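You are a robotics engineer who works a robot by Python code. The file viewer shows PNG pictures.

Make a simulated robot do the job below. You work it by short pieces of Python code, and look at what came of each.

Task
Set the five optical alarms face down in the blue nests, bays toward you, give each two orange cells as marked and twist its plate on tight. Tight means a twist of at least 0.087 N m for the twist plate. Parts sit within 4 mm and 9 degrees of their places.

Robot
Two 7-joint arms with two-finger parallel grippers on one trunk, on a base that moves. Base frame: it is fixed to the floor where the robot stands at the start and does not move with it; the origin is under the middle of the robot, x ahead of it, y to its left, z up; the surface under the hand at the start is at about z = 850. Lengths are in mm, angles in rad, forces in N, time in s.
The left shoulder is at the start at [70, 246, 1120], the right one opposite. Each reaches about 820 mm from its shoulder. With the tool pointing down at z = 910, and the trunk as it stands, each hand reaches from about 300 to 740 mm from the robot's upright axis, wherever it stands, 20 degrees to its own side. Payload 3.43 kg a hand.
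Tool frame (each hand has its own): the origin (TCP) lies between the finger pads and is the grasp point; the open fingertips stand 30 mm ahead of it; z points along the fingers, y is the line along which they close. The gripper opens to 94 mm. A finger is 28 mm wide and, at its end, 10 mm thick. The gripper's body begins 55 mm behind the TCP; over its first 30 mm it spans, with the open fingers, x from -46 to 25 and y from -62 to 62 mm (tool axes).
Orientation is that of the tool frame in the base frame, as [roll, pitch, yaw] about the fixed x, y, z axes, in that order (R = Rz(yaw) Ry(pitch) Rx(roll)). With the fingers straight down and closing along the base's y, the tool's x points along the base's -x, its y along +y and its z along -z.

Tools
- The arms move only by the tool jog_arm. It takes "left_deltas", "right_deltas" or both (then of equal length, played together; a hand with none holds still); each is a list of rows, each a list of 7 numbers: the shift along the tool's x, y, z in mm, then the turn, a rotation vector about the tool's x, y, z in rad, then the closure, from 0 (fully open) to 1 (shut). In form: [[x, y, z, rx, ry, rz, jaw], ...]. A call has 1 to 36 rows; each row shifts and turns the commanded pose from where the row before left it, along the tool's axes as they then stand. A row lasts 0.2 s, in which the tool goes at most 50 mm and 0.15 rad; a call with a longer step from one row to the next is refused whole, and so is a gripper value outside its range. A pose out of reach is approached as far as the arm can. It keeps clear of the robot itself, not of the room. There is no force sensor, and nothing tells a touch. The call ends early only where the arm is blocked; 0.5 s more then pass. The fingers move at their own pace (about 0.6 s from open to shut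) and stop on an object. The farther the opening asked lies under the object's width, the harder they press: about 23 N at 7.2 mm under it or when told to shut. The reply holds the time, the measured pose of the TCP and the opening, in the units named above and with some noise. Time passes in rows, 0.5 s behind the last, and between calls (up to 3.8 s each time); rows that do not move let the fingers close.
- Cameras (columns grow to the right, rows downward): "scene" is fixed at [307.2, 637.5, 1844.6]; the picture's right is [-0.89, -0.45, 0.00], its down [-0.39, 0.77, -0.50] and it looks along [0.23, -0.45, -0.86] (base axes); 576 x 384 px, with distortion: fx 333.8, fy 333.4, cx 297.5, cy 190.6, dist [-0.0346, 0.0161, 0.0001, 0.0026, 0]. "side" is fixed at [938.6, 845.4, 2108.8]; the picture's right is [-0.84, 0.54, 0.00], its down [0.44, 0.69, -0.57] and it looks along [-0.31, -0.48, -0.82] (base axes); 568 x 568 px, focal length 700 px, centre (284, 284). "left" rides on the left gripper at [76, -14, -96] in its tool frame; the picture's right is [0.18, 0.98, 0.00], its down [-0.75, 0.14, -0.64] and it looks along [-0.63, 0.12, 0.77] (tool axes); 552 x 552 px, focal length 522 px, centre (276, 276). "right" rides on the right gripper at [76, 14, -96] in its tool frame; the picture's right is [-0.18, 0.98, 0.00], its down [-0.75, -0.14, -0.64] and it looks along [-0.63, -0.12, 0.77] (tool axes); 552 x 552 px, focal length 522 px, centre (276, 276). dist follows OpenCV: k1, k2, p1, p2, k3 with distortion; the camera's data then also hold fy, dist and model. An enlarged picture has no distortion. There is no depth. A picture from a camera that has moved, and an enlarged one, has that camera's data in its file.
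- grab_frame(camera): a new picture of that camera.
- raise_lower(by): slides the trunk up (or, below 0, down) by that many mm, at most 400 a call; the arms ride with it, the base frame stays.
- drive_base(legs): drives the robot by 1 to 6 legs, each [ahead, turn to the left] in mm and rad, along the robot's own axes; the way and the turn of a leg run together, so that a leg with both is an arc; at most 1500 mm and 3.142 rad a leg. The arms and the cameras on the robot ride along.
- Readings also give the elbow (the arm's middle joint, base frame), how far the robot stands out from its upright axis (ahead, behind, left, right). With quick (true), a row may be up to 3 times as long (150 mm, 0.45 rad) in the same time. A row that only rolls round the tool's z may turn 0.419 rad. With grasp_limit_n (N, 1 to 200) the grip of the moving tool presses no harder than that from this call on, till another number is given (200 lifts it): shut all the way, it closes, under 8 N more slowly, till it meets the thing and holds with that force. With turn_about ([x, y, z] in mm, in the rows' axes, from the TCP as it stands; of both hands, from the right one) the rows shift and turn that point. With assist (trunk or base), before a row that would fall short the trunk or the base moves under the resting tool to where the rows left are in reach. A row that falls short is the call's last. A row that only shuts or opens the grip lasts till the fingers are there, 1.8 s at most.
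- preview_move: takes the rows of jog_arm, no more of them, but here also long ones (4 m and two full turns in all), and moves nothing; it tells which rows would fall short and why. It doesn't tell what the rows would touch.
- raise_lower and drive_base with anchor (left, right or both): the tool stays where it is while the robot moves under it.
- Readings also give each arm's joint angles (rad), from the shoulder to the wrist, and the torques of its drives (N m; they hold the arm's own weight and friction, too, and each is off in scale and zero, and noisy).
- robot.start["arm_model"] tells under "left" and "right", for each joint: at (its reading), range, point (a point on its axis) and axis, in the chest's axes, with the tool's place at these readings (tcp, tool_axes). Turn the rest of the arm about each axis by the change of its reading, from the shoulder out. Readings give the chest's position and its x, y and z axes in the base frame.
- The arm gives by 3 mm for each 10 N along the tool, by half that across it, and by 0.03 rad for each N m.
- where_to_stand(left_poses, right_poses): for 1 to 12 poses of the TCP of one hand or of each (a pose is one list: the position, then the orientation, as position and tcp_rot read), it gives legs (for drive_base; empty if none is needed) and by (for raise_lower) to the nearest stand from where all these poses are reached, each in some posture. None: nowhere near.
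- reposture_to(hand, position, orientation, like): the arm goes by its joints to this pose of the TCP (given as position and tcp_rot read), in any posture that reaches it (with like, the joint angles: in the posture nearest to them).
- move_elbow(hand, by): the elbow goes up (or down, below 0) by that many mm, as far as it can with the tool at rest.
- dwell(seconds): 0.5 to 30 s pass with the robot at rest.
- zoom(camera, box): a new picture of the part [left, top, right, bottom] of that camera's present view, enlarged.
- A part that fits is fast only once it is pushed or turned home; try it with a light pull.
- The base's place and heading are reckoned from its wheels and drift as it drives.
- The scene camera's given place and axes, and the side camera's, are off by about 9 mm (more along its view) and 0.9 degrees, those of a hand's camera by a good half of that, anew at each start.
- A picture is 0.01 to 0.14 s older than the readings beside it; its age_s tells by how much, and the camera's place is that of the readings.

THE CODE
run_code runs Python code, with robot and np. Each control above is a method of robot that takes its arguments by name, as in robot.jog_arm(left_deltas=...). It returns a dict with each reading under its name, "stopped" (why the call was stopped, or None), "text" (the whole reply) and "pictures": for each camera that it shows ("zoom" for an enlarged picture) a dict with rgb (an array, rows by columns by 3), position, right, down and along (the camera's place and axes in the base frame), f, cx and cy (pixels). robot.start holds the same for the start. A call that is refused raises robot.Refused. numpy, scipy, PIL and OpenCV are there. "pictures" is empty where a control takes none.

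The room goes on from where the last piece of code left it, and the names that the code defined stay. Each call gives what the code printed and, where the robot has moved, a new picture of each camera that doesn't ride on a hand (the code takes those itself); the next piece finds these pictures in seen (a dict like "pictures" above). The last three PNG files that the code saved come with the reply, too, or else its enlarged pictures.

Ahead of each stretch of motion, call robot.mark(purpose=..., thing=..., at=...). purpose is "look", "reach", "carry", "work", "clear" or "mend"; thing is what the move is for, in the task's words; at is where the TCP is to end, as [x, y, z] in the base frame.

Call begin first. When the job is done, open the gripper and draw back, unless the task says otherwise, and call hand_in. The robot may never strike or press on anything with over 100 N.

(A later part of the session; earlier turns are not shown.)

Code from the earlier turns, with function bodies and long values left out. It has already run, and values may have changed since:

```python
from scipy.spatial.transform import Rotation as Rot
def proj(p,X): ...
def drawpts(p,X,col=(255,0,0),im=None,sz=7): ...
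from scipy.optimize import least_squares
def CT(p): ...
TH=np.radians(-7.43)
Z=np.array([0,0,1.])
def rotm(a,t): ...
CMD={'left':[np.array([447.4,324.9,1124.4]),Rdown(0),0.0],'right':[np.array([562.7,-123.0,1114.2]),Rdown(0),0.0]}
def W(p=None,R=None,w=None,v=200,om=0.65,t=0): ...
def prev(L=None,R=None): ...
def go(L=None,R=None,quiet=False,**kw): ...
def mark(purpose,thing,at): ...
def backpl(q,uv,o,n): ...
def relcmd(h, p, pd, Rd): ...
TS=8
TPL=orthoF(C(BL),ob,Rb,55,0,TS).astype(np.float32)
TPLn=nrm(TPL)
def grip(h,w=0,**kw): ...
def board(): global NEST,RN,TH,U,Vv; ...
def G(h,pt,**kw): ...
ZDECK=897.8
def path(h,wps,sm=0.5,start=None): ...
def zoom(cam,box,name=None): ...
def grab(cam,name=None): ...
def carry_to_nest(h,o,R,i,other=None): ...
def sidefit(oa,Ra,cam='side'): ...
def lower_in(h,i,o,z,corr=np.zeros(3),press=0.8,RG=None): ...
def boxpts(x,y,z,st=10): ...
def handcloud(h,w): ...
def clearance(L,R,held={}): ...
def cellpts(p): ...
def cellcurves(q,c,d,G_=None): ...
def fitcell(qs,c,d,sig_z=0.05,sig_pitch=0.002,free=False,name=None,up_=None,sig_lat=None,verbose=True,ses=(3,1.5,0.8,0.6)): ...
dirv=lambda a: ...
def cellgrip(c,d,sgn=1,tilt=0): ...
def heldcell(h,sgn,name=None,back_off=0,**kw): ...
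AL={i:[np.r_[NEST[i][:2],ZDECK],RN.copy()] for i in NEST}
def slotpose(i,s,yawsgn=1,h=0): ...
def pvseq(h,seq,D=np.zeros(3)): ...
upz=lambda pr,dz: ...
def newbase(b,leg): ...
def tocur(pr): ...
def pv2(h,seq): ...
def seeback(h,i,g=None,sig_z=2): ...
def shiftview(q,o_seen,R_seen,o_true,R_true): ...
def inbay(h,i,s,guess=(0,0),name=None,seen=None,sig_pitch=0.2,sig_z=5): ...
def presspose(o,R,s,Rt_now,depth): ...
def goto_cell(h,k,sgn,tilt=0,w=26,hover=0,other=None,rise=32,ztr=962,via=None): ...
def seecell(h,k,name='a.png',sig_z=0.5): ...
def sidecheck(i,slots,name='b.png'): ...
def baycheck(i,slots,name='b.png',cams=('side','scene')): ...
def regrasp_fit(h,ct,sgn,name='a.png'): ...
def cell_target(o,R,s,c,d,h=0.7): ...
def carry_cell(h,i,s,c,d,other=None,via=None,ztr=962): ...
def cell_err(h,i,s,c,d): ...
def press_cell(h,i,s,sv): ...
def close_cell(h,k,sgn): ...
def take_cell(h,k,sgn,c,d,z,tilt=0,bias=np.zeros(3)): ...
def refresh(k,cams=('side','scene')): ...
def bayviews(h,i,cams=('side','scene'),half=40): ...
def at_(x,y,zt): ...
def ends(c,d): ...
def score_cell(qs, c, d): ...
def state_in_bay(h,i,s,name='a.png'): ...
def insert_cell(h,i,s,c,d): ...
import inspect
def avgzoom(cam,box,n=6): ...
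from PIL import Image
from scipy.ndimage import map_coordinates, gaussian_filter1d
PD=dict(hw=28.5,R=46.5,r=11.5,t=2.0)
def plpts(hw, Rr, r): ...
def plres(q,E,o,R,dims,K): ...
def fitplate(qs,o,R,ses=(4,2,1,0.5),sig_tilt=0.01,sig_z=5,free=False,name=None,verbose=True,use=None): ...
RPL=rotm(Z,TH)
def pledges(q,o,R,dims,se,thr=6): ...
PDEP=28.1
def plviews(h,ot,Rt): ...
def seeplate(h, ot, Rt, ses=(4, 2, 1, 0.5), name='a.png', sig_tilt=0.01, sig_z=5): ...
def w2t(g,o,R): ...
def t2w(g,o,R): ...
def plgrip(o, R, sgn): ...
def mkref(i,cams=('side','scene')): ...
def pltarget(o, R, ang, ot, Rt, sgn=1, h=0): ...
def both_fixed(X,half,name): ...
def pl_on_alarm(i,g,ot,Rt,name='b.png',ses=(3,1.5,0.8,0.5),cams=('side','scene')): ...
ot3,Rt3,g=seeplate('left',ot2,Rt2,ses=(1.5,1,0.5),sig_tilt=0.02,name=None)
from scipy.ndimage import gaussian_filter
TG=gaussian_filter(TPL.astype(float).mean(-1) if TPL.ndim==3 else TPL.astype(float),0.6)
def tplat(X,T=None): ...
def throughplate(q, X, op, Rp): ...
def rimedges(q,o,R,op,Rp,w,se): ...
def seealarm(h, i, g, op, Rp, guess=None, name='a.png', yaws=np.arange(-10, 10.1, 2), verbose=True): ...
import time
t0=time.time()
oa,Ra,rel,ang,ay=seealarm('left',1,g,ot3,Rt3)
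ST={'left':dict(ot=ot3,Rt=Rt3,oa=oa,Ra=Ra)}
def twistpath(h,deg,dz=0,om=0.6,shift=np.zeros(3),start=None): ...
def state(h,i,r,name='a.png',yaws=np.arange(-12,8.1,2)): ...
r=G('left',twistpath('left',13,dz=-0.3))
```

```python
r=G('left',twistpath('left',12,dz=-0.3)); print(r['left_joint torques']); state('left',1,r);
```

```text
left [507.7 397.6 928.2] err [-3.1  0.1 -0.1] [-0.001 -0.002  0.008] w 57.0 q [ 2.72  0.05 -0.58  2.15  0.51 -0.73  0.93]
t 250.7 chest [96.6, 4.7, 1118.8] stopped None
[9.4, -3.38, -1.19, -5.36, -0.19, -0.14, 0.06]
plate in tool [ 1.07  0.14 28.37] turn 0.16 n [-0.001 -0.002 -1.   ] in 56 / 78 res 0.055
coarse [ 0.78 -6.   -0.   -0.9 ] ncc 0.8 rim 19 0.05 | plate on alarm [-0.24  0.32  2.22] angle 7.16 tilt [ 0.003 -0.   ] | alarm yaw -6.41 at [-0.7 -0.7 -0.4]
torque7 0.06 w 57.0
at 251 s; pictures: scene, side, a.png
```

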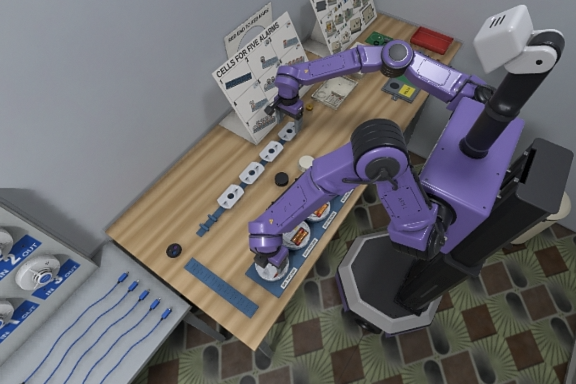

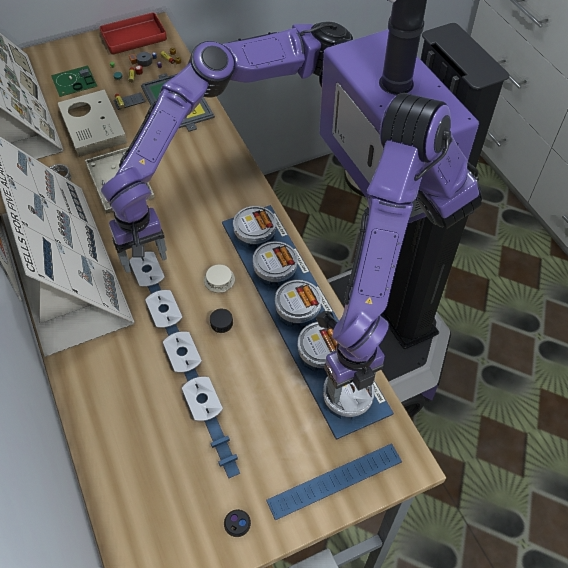

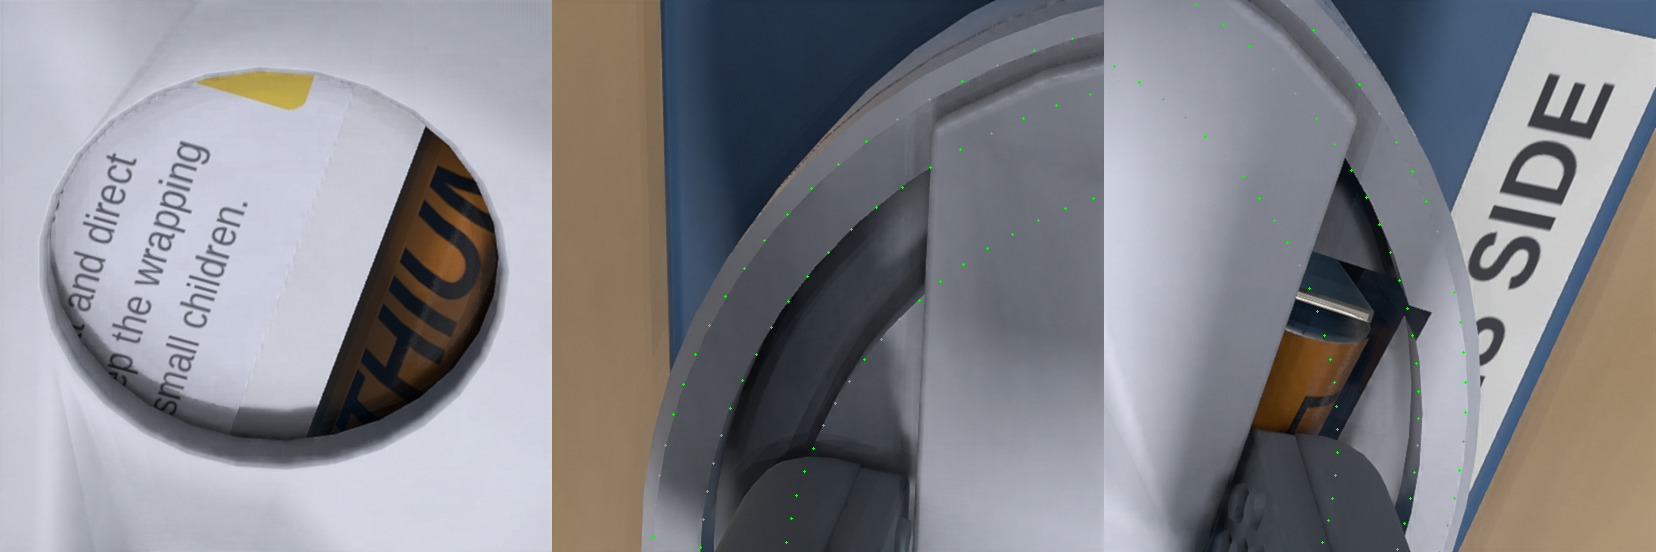

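```python
r=G('left',twistpath('left',8,dz=-0.1,om=0.4)); print(r['left_joint torques']); state('left',1,r);
```

```text
left [507.9 397.7 928.2] err [-3.1  0.2 -0. ] [-0.003  0.001  0.013] w 57.0 q [ 2.73  0.08 -0.57  2.14  0.46 -0.73  0.84]
t 251.5 chest [96.8, 5.0, 1118.8] stopped None
[9.6, -3.71, -0.75, -5.79, -0.28, -0.21, 0.0]
plate in tool [ 1.16  0.1  28.25] turn 0.14 n [-0. -0. -1.] in 54 / 75 res 0.06
coarse [ 0.81 -6.    0.3   0.9 ] ncc 0.82 rim 16 0.05 | plate on alarm [-0.19  0.15  2.41] angle -0.64 tilt [0.002 0.002] | alarm yaw -6.39 at [-0.1  0.8 -0.3]
torque7 0.0 w 57.0
at 251 s; pictures: scene, side, a.png
```

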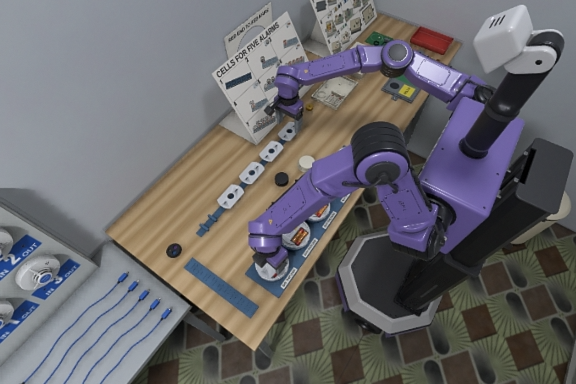

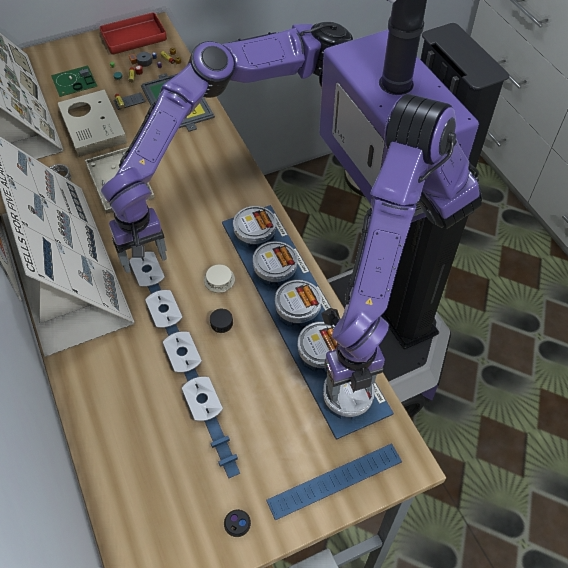

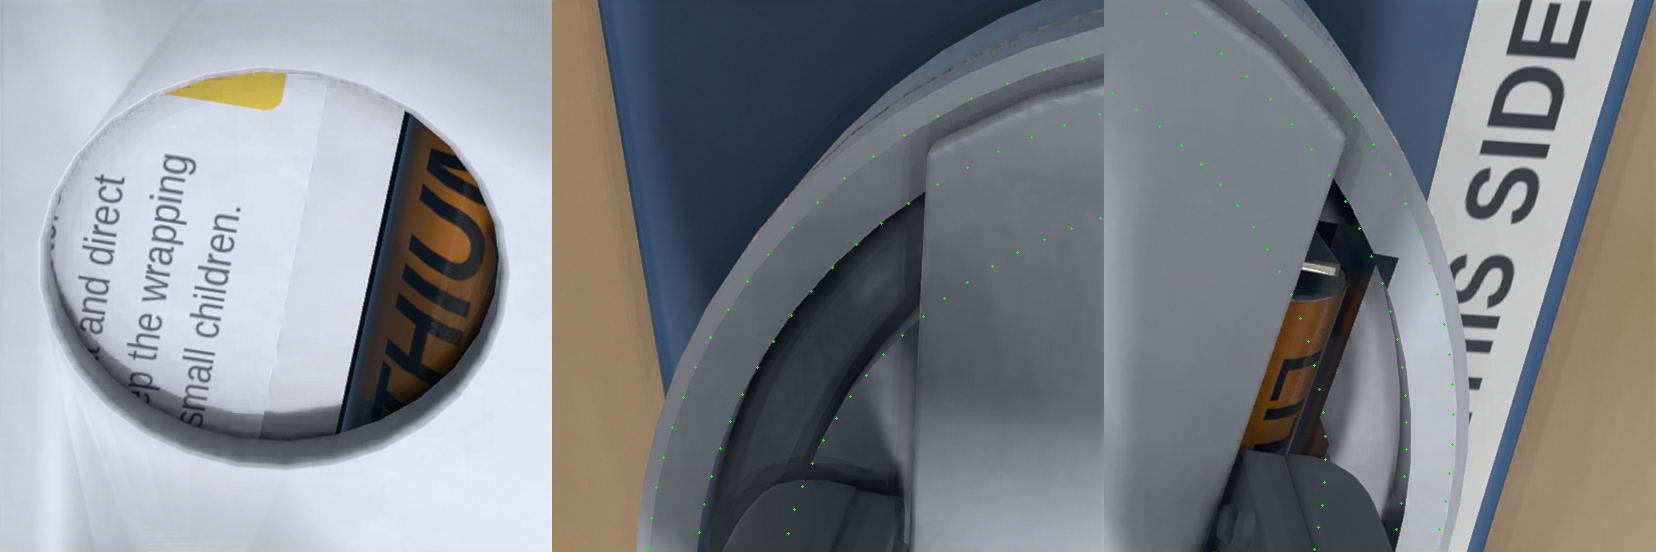

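```python
r=G('left',twistpath('left',4,om=0.2)); print(r['left_joint torques']); state('left',1,r);
```

```text
left [508.  397.6 928.1] err [-3.   0.2 -0.1] [-0.002  0.     0.005] w 57.0 q [ 2.74  0.09 -0.56  2.14  0.43 -0.72  0.78]
t 252.2 chest [96.8, 4.9, 1118.8] stopped None
[9.87, -3.71, -0.55, -5.78, -0.25, -0.09, -0.05]
plate in tool [1.38e+00 1.00e-02 2.80e+01] turn 0.08 n [-0.001 -0.002 -1.   ] in 59 / 74 res 0.043
coarse [ 0.79 -8.   -0.6  -0.3 ] ncc 0.83 rim 16 0.05 | plate on alarm [-0.13 -0.12  2.7 ] angle -4.85 tilt [0.003 0.003] | alarm yaw -6.53 at [-0.9 -0.1 -0.5]
torque7 -0.05 w 57.0
at 252 s; pictures: scene, side, a.png
```

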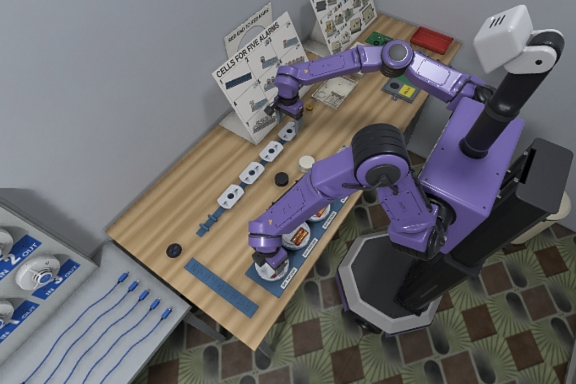

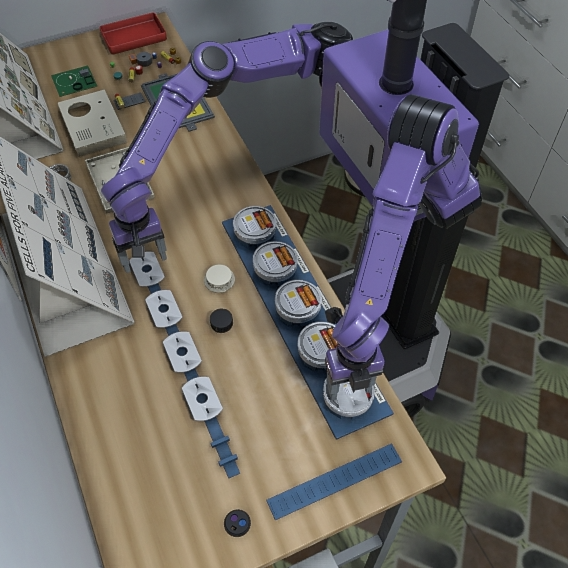

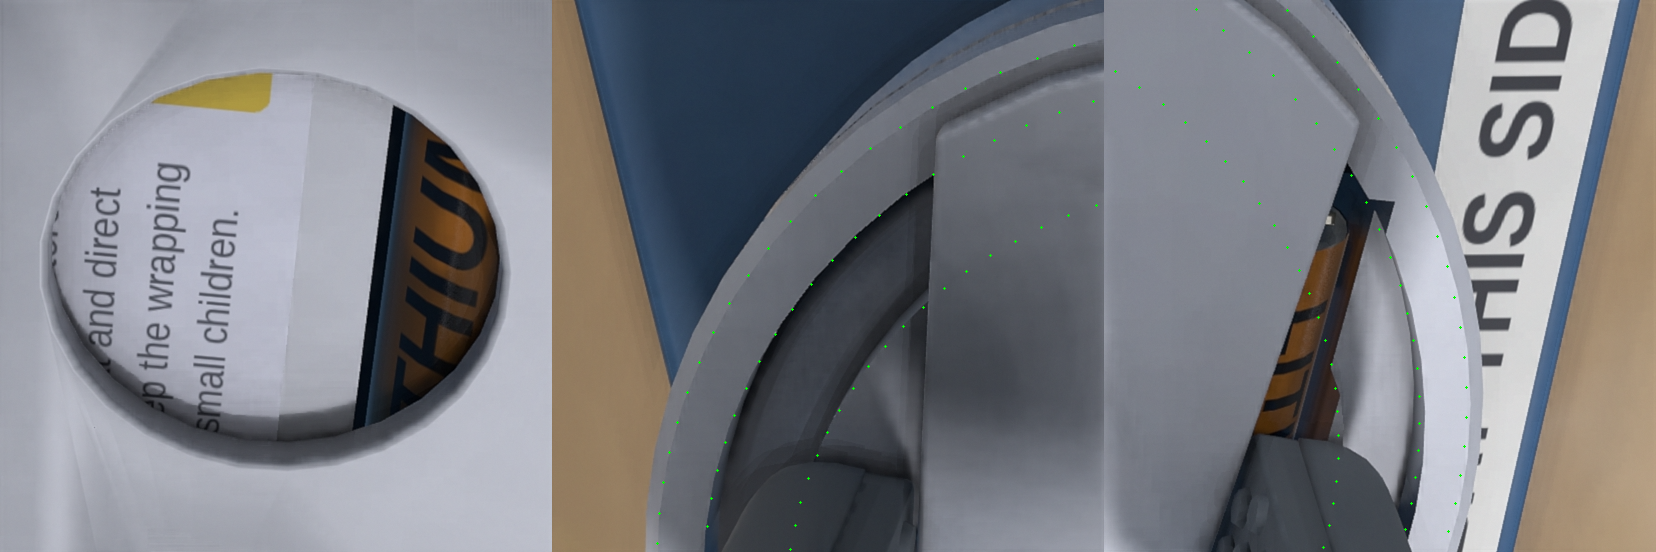

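```python
p0,R0,j=CMD['left']
mark('work','twist plate',p0+[0,0,5.5])
r=G('left',[[p0+[0,0,2.7],R0,j],[p0+[0,0,5.5],R0,j]]); print(r['left_joint torques']); state('left',1,r);
```

```text
left [509.1 397.4 932.9] err [-1.9 -0.  -0.8] [-0.002  0.002 -0.005] w 57.0 q [ 2.75  0.09 -0.57  2.14  0.43 -0.74  0.78]
t 253.0 chest [96.8, 4.9, 1118.8] stopped None
[10.47, -4.73, -1.16, -6.08, -0.09, 0.06, 0.05]
plate in tool [ 1.39  0.   27.97] turn 0.06 n [-0.001 -0.002 -1.   ] in 57 / 75 res 0.045
coarse [ 0.79 -6.   -0.6   2.1 ] ncc 0.83 rim 15 0.06 | plate on alarm [-0.13 -0.16  2.79] angle -5.35 tilt [0.002 0.004] | alarm yaw -6.29 at [-1.2 -0.4  4.1]
torque7 0.05 w 57.0
at 253 s; pictures: scene, side, a.png
```

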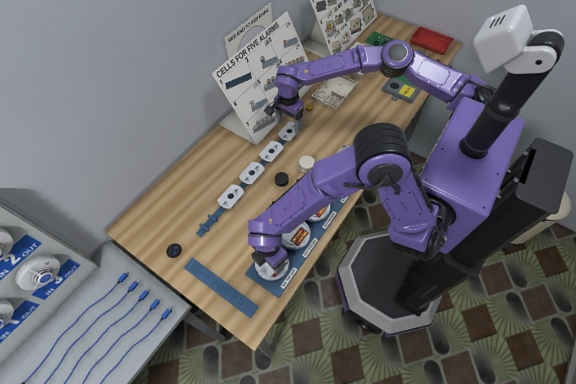

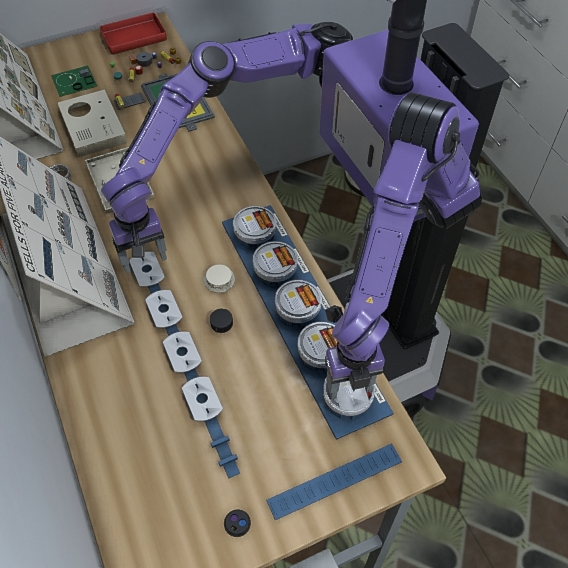

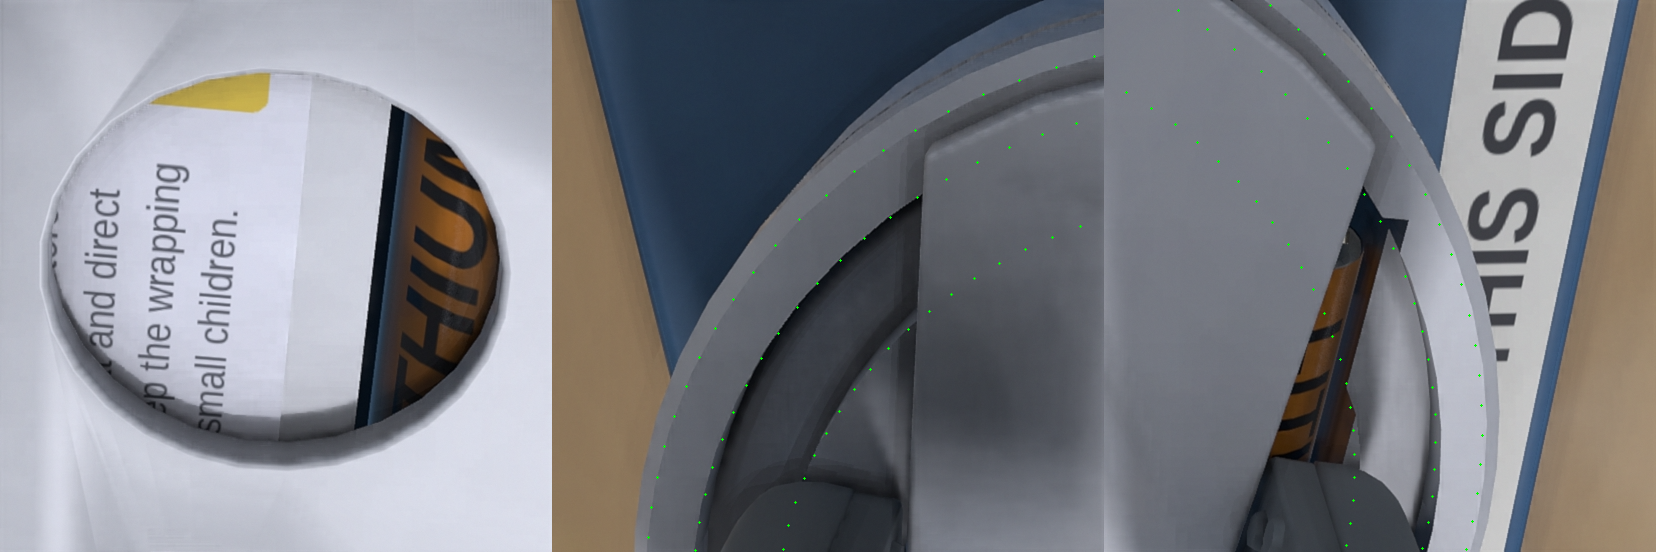

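```python
def setback(h,i,yaw_to=1.0):
    s=ST[h]; ow,Rw=t2w(s['g'],s['oa'],s['Ra']); e=ow-np.r_[NEST[i][:2],ZDECK]; sh=-np.clip(np.r_[e[:2],0]*0.5,-1,1)
    a=twistpath(h,s['ay']-yaw_to,dz=-0.8,om=0.7,shift=sh); p,R,j=a[-1]; dz=e[2]+0.4-0.8+0.6
    return a+[[p-[0,0,dz*0.65],R,j],[p-[0,0,dz],R,j]]
pt=setback('left',1); mark('carry','optical alarm',pt[-1][0])
r=G('left',pt); print(r['left_joint torques']); state('left',1,r);
# right hand: plate 5 from where it waits
g5=grab('right'); ot5,Rt5,g5=seeplate('right',*w2t(g5,np.array([708.3,-92.7,866.1]),RPL),sig_tilt=0.004,name='b.png'); print(np.round(t2w(g5,ot5,Rt5)[0],2))
```

```text
left [508.3 397.8 928.4] err [-3.2  0.1 -0.2] [-0.005  0.001 -0.001] w 57.0 q [ 2.73  0.07 -0.57  2.14  0.48 -0.73  0.87]
t 253.9 chest [97.0, 5.1, 1118.8] stopped None
[9.24, -3.74, -1.23, -6.18, -0.06, 0.01, 0.1]
plate in tool [1.400e+00 1.000e-02 2.797e+01] turn 0.07 n [-0.002 -0.002 -1.   ] in 50 / 76 res 0.058
coarse [ 0.82  0.    0.3  -0.  ] ncc 0.8 rim 15 0.09 | plate on alarm [-0.14 -0.16  2.76] angle -5.31 tilt [0.002 0.005] | alarm yaw 1.02 at [-0.1  0.2 -0.7]
torque7 0.1 w 57.0
plate in tool [-2.06 -0.36 56.43] turn -0.34 n [ 0.005  0.001 -1.   ] in 78 / 79 res 0.011
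[709.53 -92.62 866.25]
at 254 s; pictures: scene, side, a.png, b.png
```

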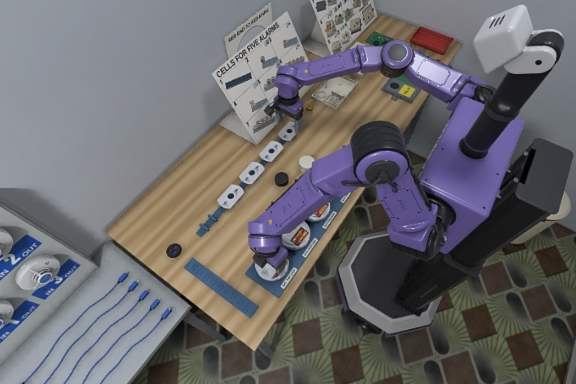

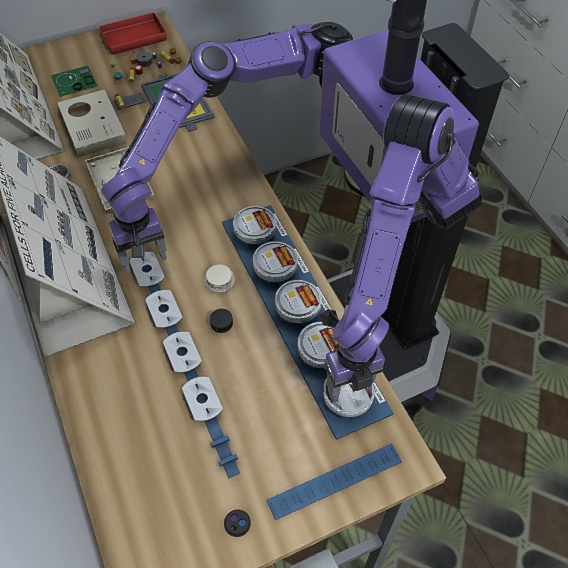

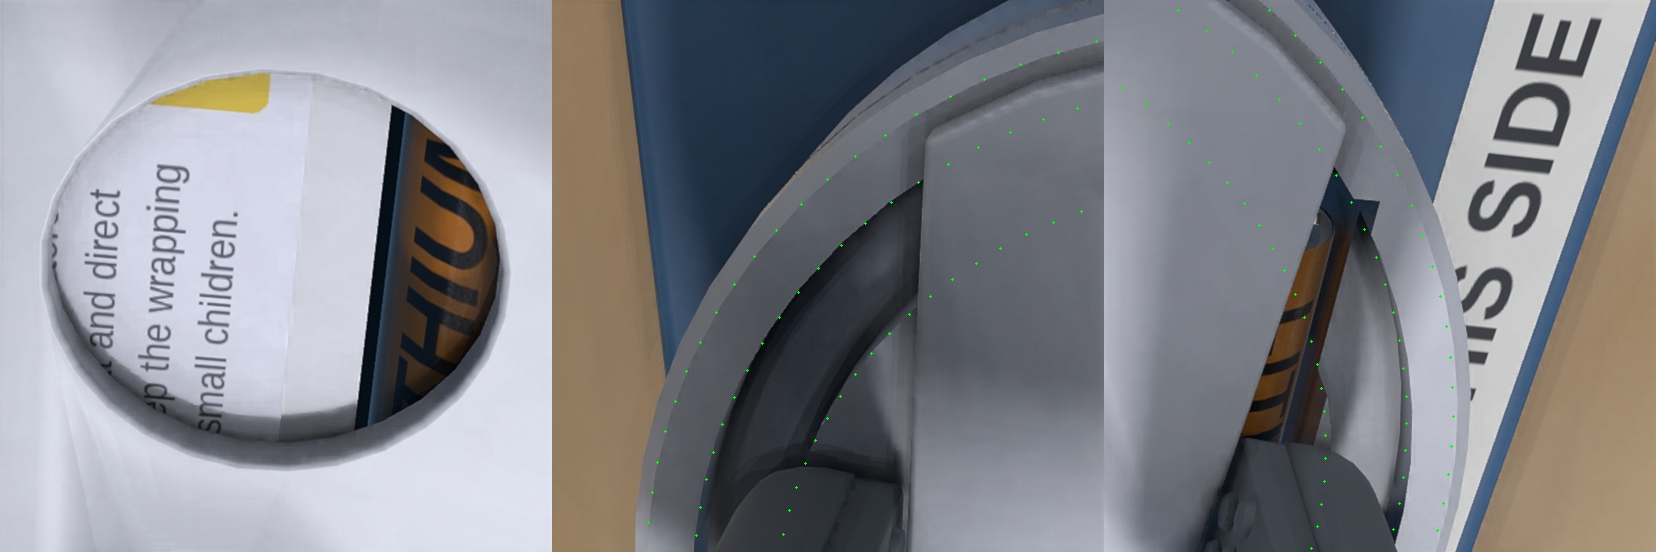

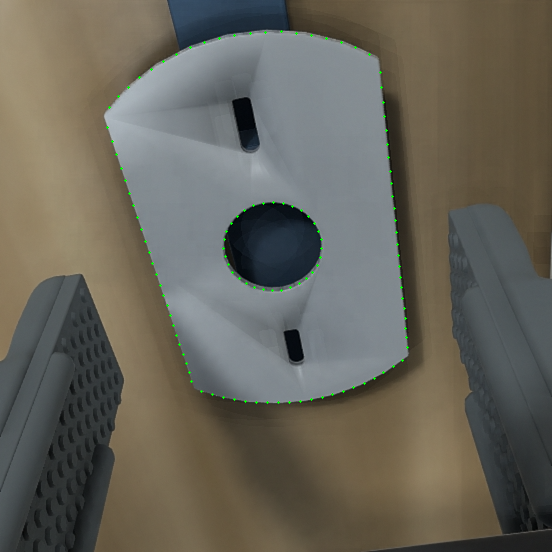

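```python
PLC={2:np.array([752.8,249.2,866.1]),3:np.array([738.07,135.26,866.1]),4:np.array([723.24,21.13,866.1]),5:np.array([708.3,-92.7,866.1])}
SG={'left':1,'right':-1}
def toplate_path(h,k,hover=9):
    pg,Rg=plgrip(PLC[k],RPL,SG[h]); p0=CMD[h][0]; d=pg-p0; d[2]=0; d/=np.linalg.norm(d)
    return pg,path(h,[W(p0+[0,0,16],v=80),W(p0+d*45+[0,0,30],v=200),W(pg-d*15+[0,0,42],Rg,v=250,om=0.7),W(pg+[0,0,hover],v=100)],sm=0.4)
mark('clear','twist plate',CMD['left'][0]); grip('left',70,quiet=True)
pg,pL=toplate_path('left',2); assert prev(pL,None).startswith('every'); print(clearance(pL,None))
mark('reach','twist plate',pg); G('left',pL)
g2=grab('left'); ot2,Rt2,g2=seeplate('left',*w2t(g2,PLC[2],RPL),sig_tilt=0.004,name='a.png'); print(np.round(t2w(g2,ot2,Rt2)[0],2))
both_fixed(AL[1][0],62,'b.png');
```

```text
rows 11 every row is in reach
[326 318 293 255 215 179 151 135 128 126 125]
left [750.5 249.1 901.4] err [-2.3 -0.1 -1.8] [0.003 0.003 0.006] w 69.9 q [ 2.1  -0.07 -0.3   1.12  0.68 -1.21  1.6 ]
t 257.3 chest [97.0, 4.9, 1118.8] stopped None
plate in tool [ 0.48 -1.3  36.06] turn 0.24 n [-0.003  0.005 -1.   ] in 68 / 79 res 0.042
[752.46 249.19 864.96]
at 257 s; pictures: scene, side, a.png, b.png
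```

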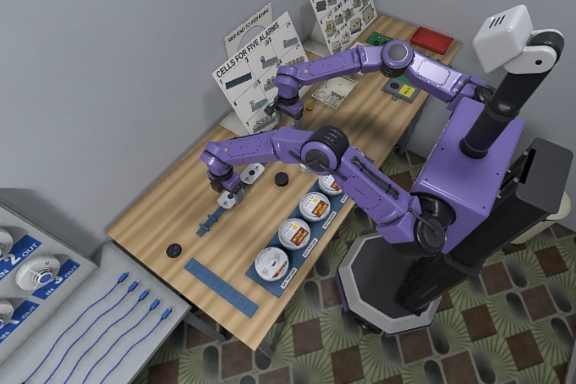

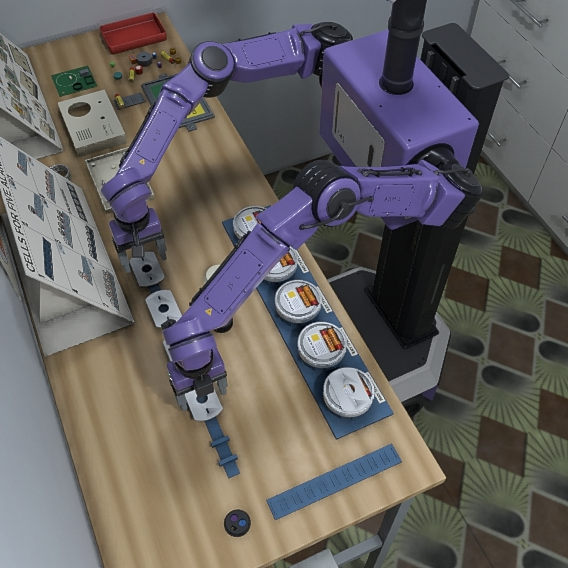

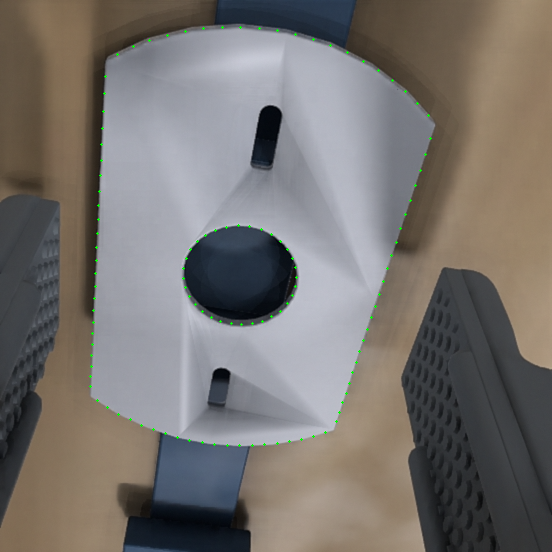

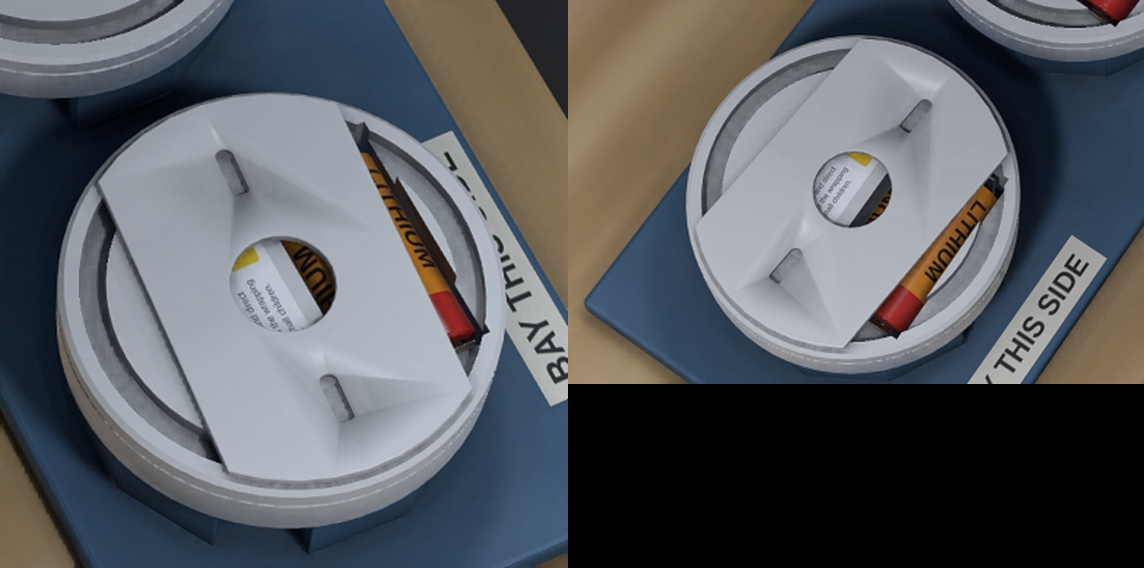

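```python
mkref(3)
def downpath(h,k,g,ot,Rt):
    pc,Rc=relcmd(h,g,*plgrip(*t2w(g,ot,Rt),SG[h])); d=CMD[h][0][2]-pc[2]
    wp=[W(pc+[0,0,5],Rc,v=60),W(pc,v=25)] if d>14 else [W(pc,Rc,v=25)]
    return pc,path(h,wp,sm=0.3)
ot5,Rt5,g5=seeplate('right',ot5,Rt5,sig_tilt=0.004,name=None)
pcL,pL=downpath('left',2,g2,ot2,Rt2); pcR,pR=downpath('right',5,g5,ot5,Rt5)
mark('reach','twist plate',pcL); go(pL,pR)
ot2,Rt2,g2=seeplate('left',np.array([0,0,PDEP]),Rt2,sig_tilt=0.004,name='a.png')
ot5,Rt5,g5=seeplate('right',np.array([0,0,PDEP]),Rt5,sig_tilt=0.004,name='b.png')
```

```text
fitback n 17 res 0.025 shift [-0.01  0.    0.01] [-0.01 -0.03  0.04]
fitback n 16 res 0.017 shift [ 0.22 -0.04  0.01] [-0.01 -0.   -0.09]
plate in tool [-1.82 -0.38 56.3 ] turn -0.33 n [ 0.004  0.001 -1.   ] in 80 / 81 res 0.013
left [752.9 248.4 894.1] err [-1.  -0.2 -1.1] [ 0.    -0.002  0.002] w 69.9 q [ 2.09 -0.07 -0.3   1.12  0.68 -1.18  1.58]
right [707.2 -93.1 894.1] err [-0.5  1.1  2.1] [ 0.007  0.003 -0.004] w 70.7 q [ 1.73  0.06  1.11  0.89  1.51  1.6  -1.28]
t 258.8 chest [97.0, 5.1, 1118.8] stopped None
plate in tool [ 0.7   0.96 28.06] turn -0.19 n [-0.002 -0.004 -1.   ] in 70 / 80 res 0.045
plate in tool [ 0.68  0.37 27.94] turn 0.09 n [-0.007 -0.001 -1.   ] in 77 / 77 res 0.012
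at 259 s; pictures: scene, side, a.png, b.png
```

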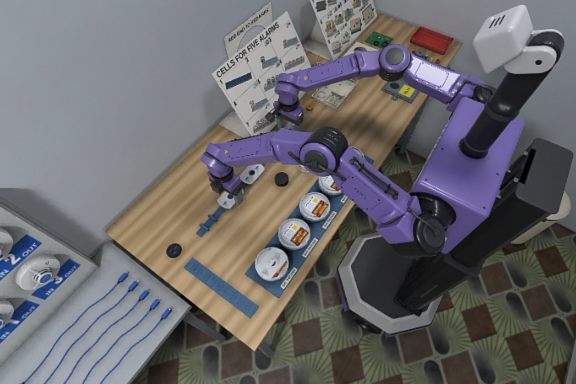

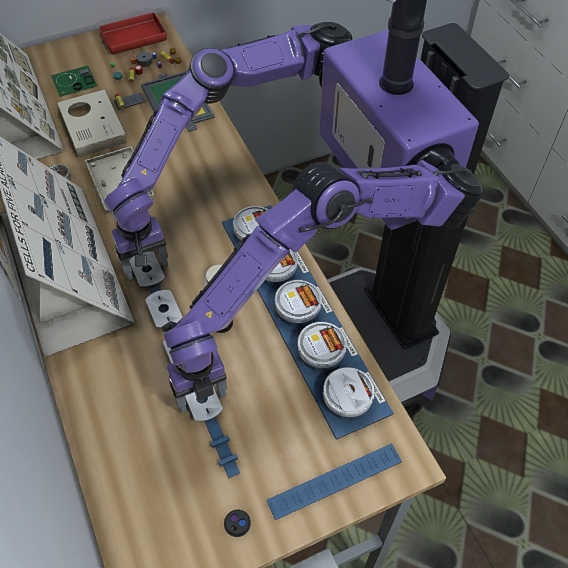

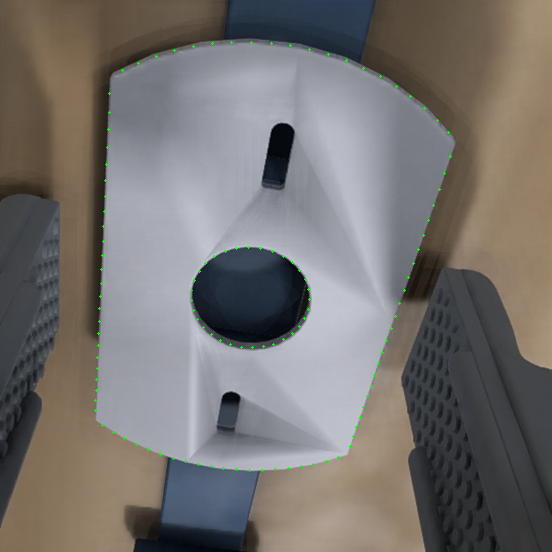

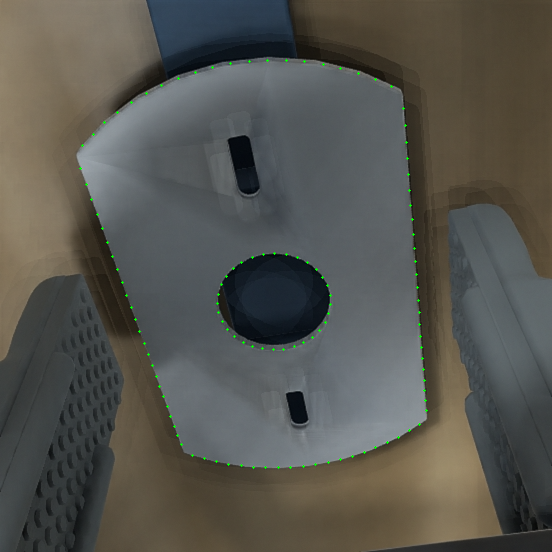

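```python
r=go([[CMD['left'][0],CMD['left'][1],1.0]],[[CMD['right'][0],CMD['right'][1],1.0]],grasp_limit_n=12)
for h,(a,b) in (('left',(ot2,Rt2)),('right',(ot5,Rt5))):
    o_,R_,g_=seeplate(h,a,b,ses=(2,1,0.5),sig_tilt=0.02,name=None); ST[h]=dict(ot=o_,Rt=R_,g=g_)
def carrypath(h,i,ang=38.5,hover=11):
    s=ST[h]; pd,Rd=pltarget(*AL[i],ang,s['ot'],s['Rt']); p0=CMD[h][0]; d=pd-p0; d[2]=0; d/=np.linalg.norm(d)
    return pd,path(h,[W(p0+[0,0,24],v=70),W(p0+[0,0,64]+d*40,v=180),W(pd+[0,0,34]-d*10,Rd,v=230,om=0.7),W(pd+[0,0,hover],v=80)],sm=0.4)
pdL,pL=carrypath('left',2); pdR,pR=carrypath('right',5)
prev(pL,pR); print(clearance(pL,pR))
for h,i,pd in(('left',2,pdL),('right',5,pdR)):
    s=ST[h]; pvseq(h,[(pd+[0,0,30],pltarget(*AL[i],38.5,s['ot'],s['Rt'])[1])]+[pltarget(*AL[i],a,s['ot'],s['Rt']) for a in(38.5,10,-15)])
```

```text
left [753.  248.1 893.9] err [-0.9 -0.5 -1.3] [ 0.    -0.002  0.002] w 57.1 q [ 2.08 -0.07 -0.3   1.12  0.68 -1.18  1.58]
right [708.8 -92.8 894. ] err [1.1 1.4 2. ] [ 0.007  0.003 -0.004] w 57.3 q [ 1.73  0.06  1.11  0.89  1.51  1.6  -1.28]
t 259.9 chest [96.9, 4.8, 1118.8] stopped None
plate in tool [5.700e-01 1.000e-02 2.764e+01] turn -0.02 n [-0.002  0.009 -1.   ] in 54 / 71 res 0.045
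plate in tool [ 0.1   0.07 27.41] turn 0.07 n [-0.007  0.005 -1.   ] in 59 / 60 res 0.015
rows 12 every row is in reach
[125 125 125 125 123 120 127 143 159 162 162 162]
every row is in reach
every row is in reach
at 260 s; pictures: scene, side, 1292_zoom.png, 1293_zoom.png, 1294_zoom.png
```

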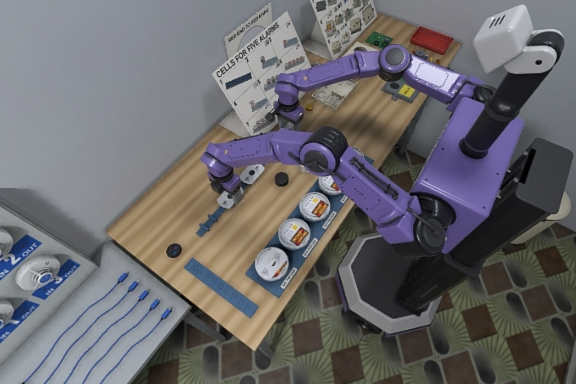

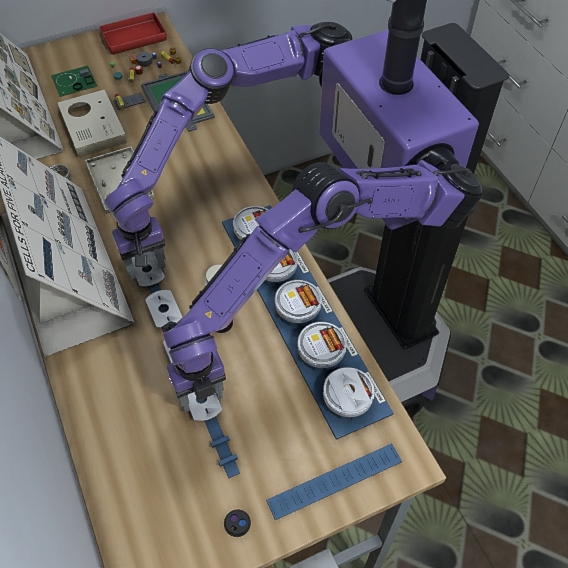

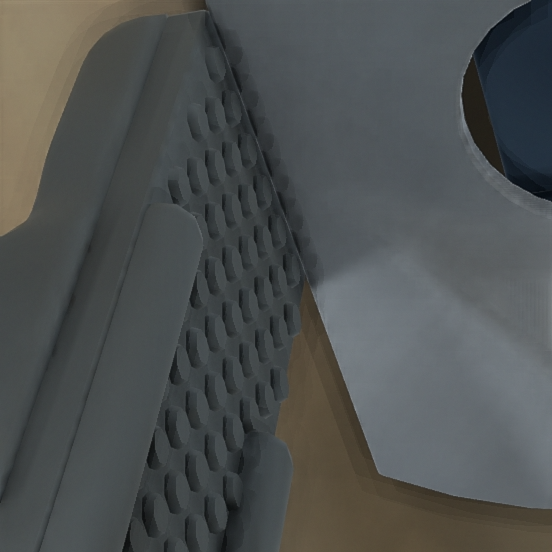

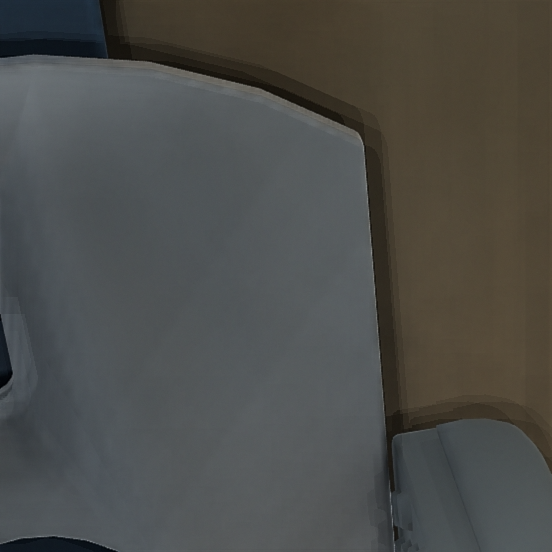

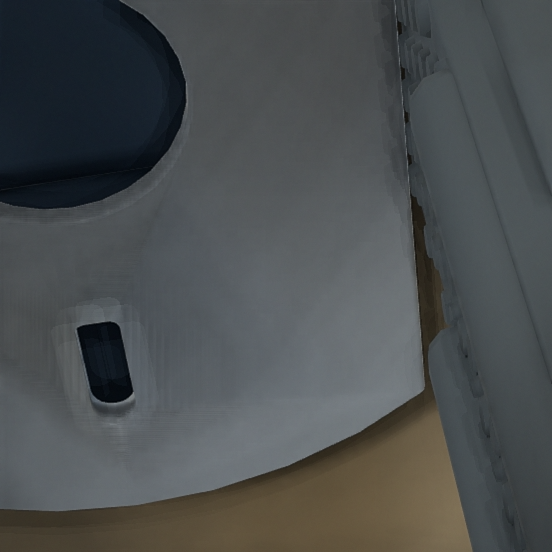

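```python
mark('carry','twist plate',pdL); r=go(pL,pR)
print(r['left_joint torques'],r['right_joint torques'])
old={h:(ST[h]['ot'].copy(),ST[h]['Rt'].copy()) for h in ST}
state('left',2,r,name='a.png',yaws=np.arange(-4,4.1,2)); state('right',5,r,name='b.png',yaws=np.arange(-4,4.1,2));
```

```text
left [493.4 283.2 936.9] err [-2.1  0.1 -1.6] [ 0.002 -0.001  0.005] w 57.1 q [ 2.83 -0.21 -0.31  2.33  0.69 -0.73  1.72]
right [451.  -57.1 940.5] err [0.2 1.9 2.3] [ 0.01   0.005 -0.007] w 57.3 q [ 2.02  0.45  1.22  2.1   1.44  1.48 -1.1 ]
t 262.9 chest [96.8, 5.0, 1118.6] stopped None
[8.69, 0.41, -2.16, -5.15, -0.1, -0.04, 0.13] [12.07, 1.91, 8.23, -2.71, -0.06, 0.12, 0.03]
plate in tool [ 0.71 -0.05 27.55] turn 0.04 n [-0.001  0.008 -1.   ] in 68 / 71 res 0.022
coarse [ 0.73  2.   -0.    1.8 ] ncc 0.79 rim 21 0.05 | plate on alarm [ 0.29  0.07 11.63] angle 38.23 tilt [-0.007 -0.005] | alarm yaw -1.06 at [0.7 1.6 0.2]
torque7 0.13 w 57.1
plate in tool [ 0.06  0.07 27.47] turn 0.08 n [-0.006  0.001 -1.   ] in 52 / 60 res 0.035
coarse [ 0.9  0.  -0.3 -1.2] ncc 0.89 rim 7 0.25 | plate on alarm [ 0.18  2.97 15.73] angle 38.0 tilt [ 0.01  -0.009] | alarm yaw -0.16 at [-0.5 -0.7  0.6]
torque7 0.03 w 57.3
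at 263 s; pictures: scene, side, a.png, b.png
```

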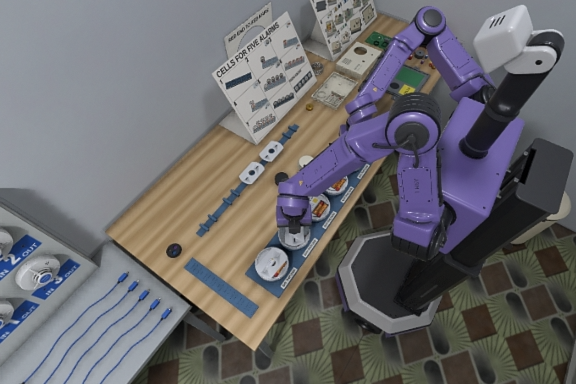

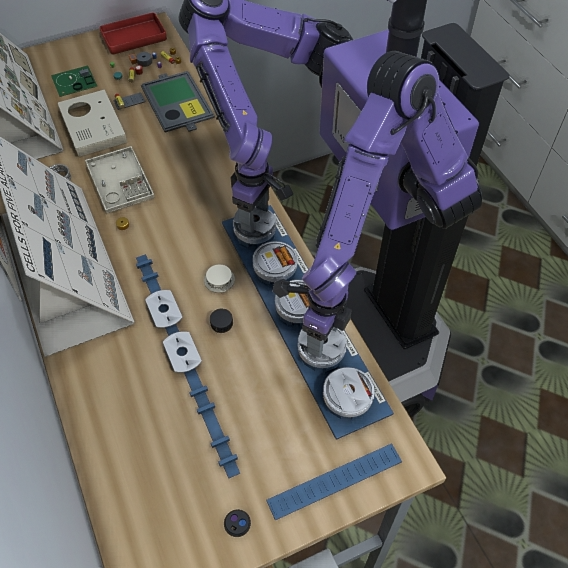

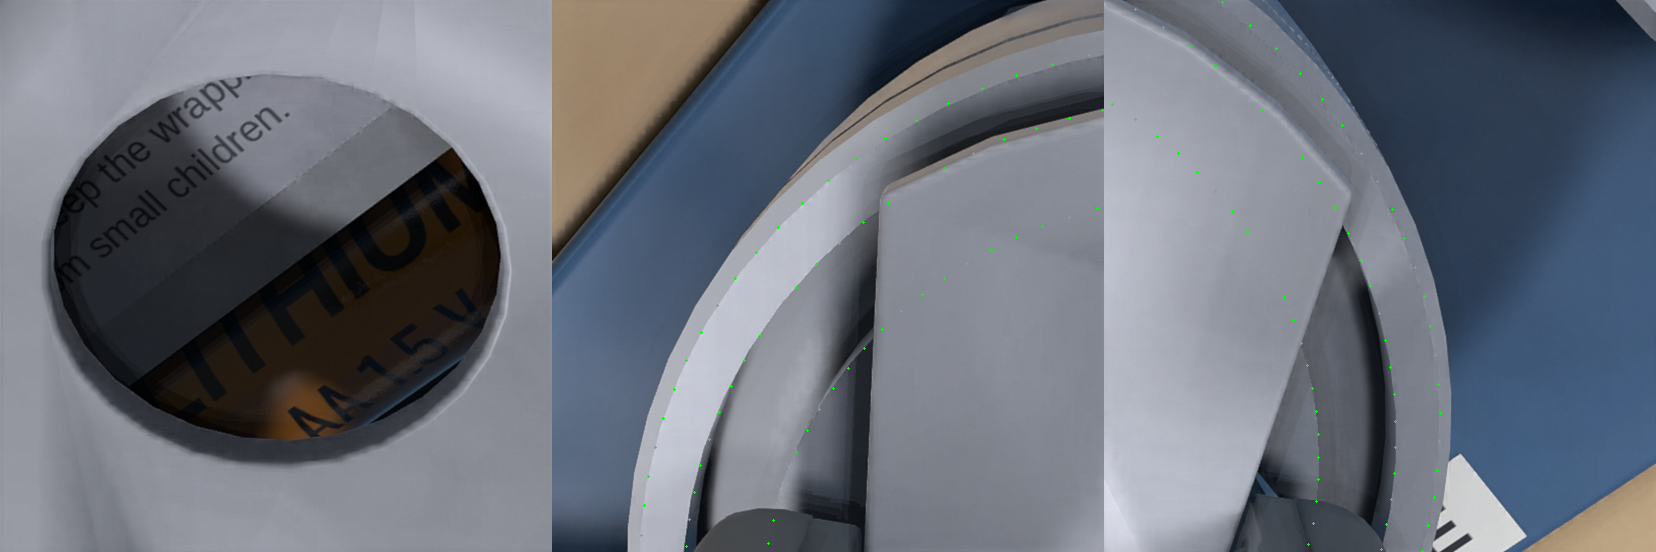

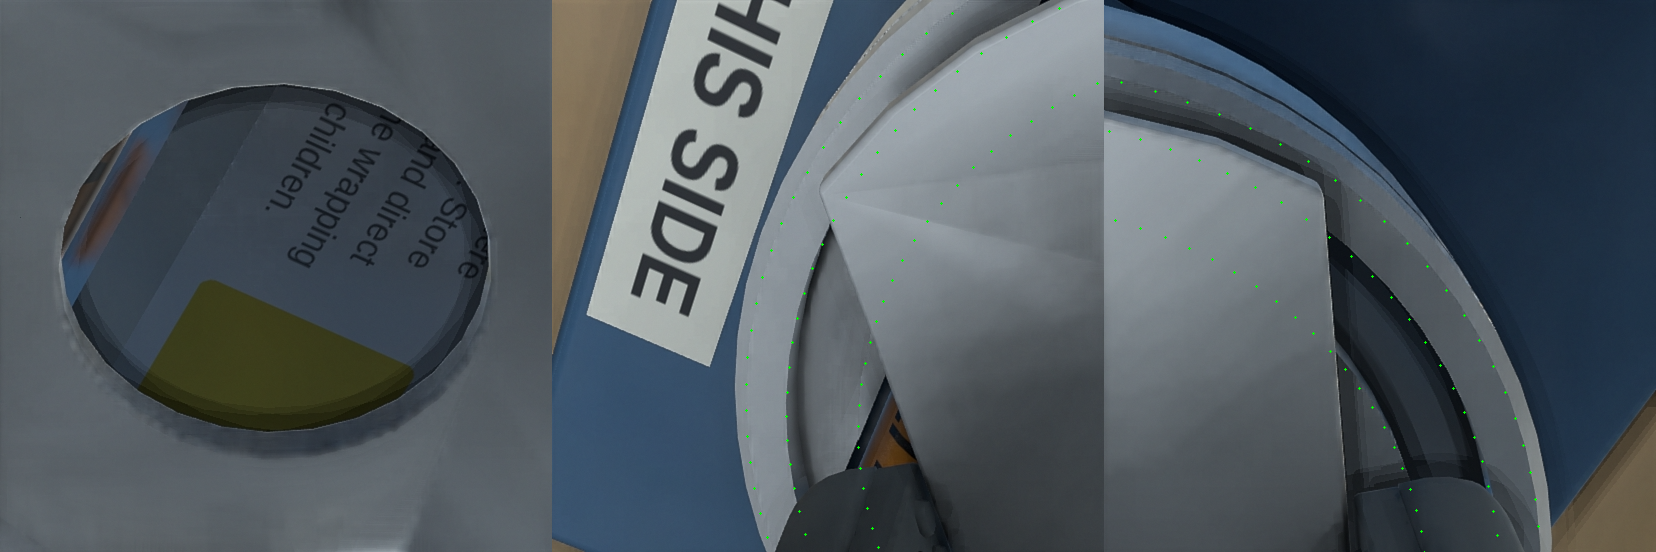

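```python
src=inspect.getsource(rimedges).replace("<10 or","<4.5 or").replace("if p[0]<-22 and abs(p[1])<32: continue","if p[0]<-22 and abs(p[1])<32 and (rr<40 or abs(p[1])>22): continue").replace("np.arange(0,360,3.)","np.arange(0,360,2.)")
exec(src)
s=ST['right']; out=seealarm('right',5,s['g'],s['ot'],s['Rt'],guess=(s['oa'],s['Ra']),name='b.png',yaws=[0])
s=ST['left']; out2=seealarm('left',2,s['g'],s['ot'],s['Rt'],guess=(s['oa'],s['Ra']),name=None,yaws=[0])
```

```text
coarse [ 0.9  0.  -0.  -0. ] ncc 0.89 rim 20 0.15 | plate on alarm [ 0.18  2.97 15.73] angle 38.0 tilt [ 0.01  -0.009] | alarm yaw -0.16 at [-0.5 -0.7  0.6]
coarse [ 0.77  0.   -0.   -0.  ] ncc 0.79 rim 33 0.05 | plate on alarm [ 0.29  0.07 11.63] angle 38.23 tilt [-0.007 -0.005] | alarm yaw -1.06 at [0.7 1.6 0.2]
at 263 s; pictures: b.png
```

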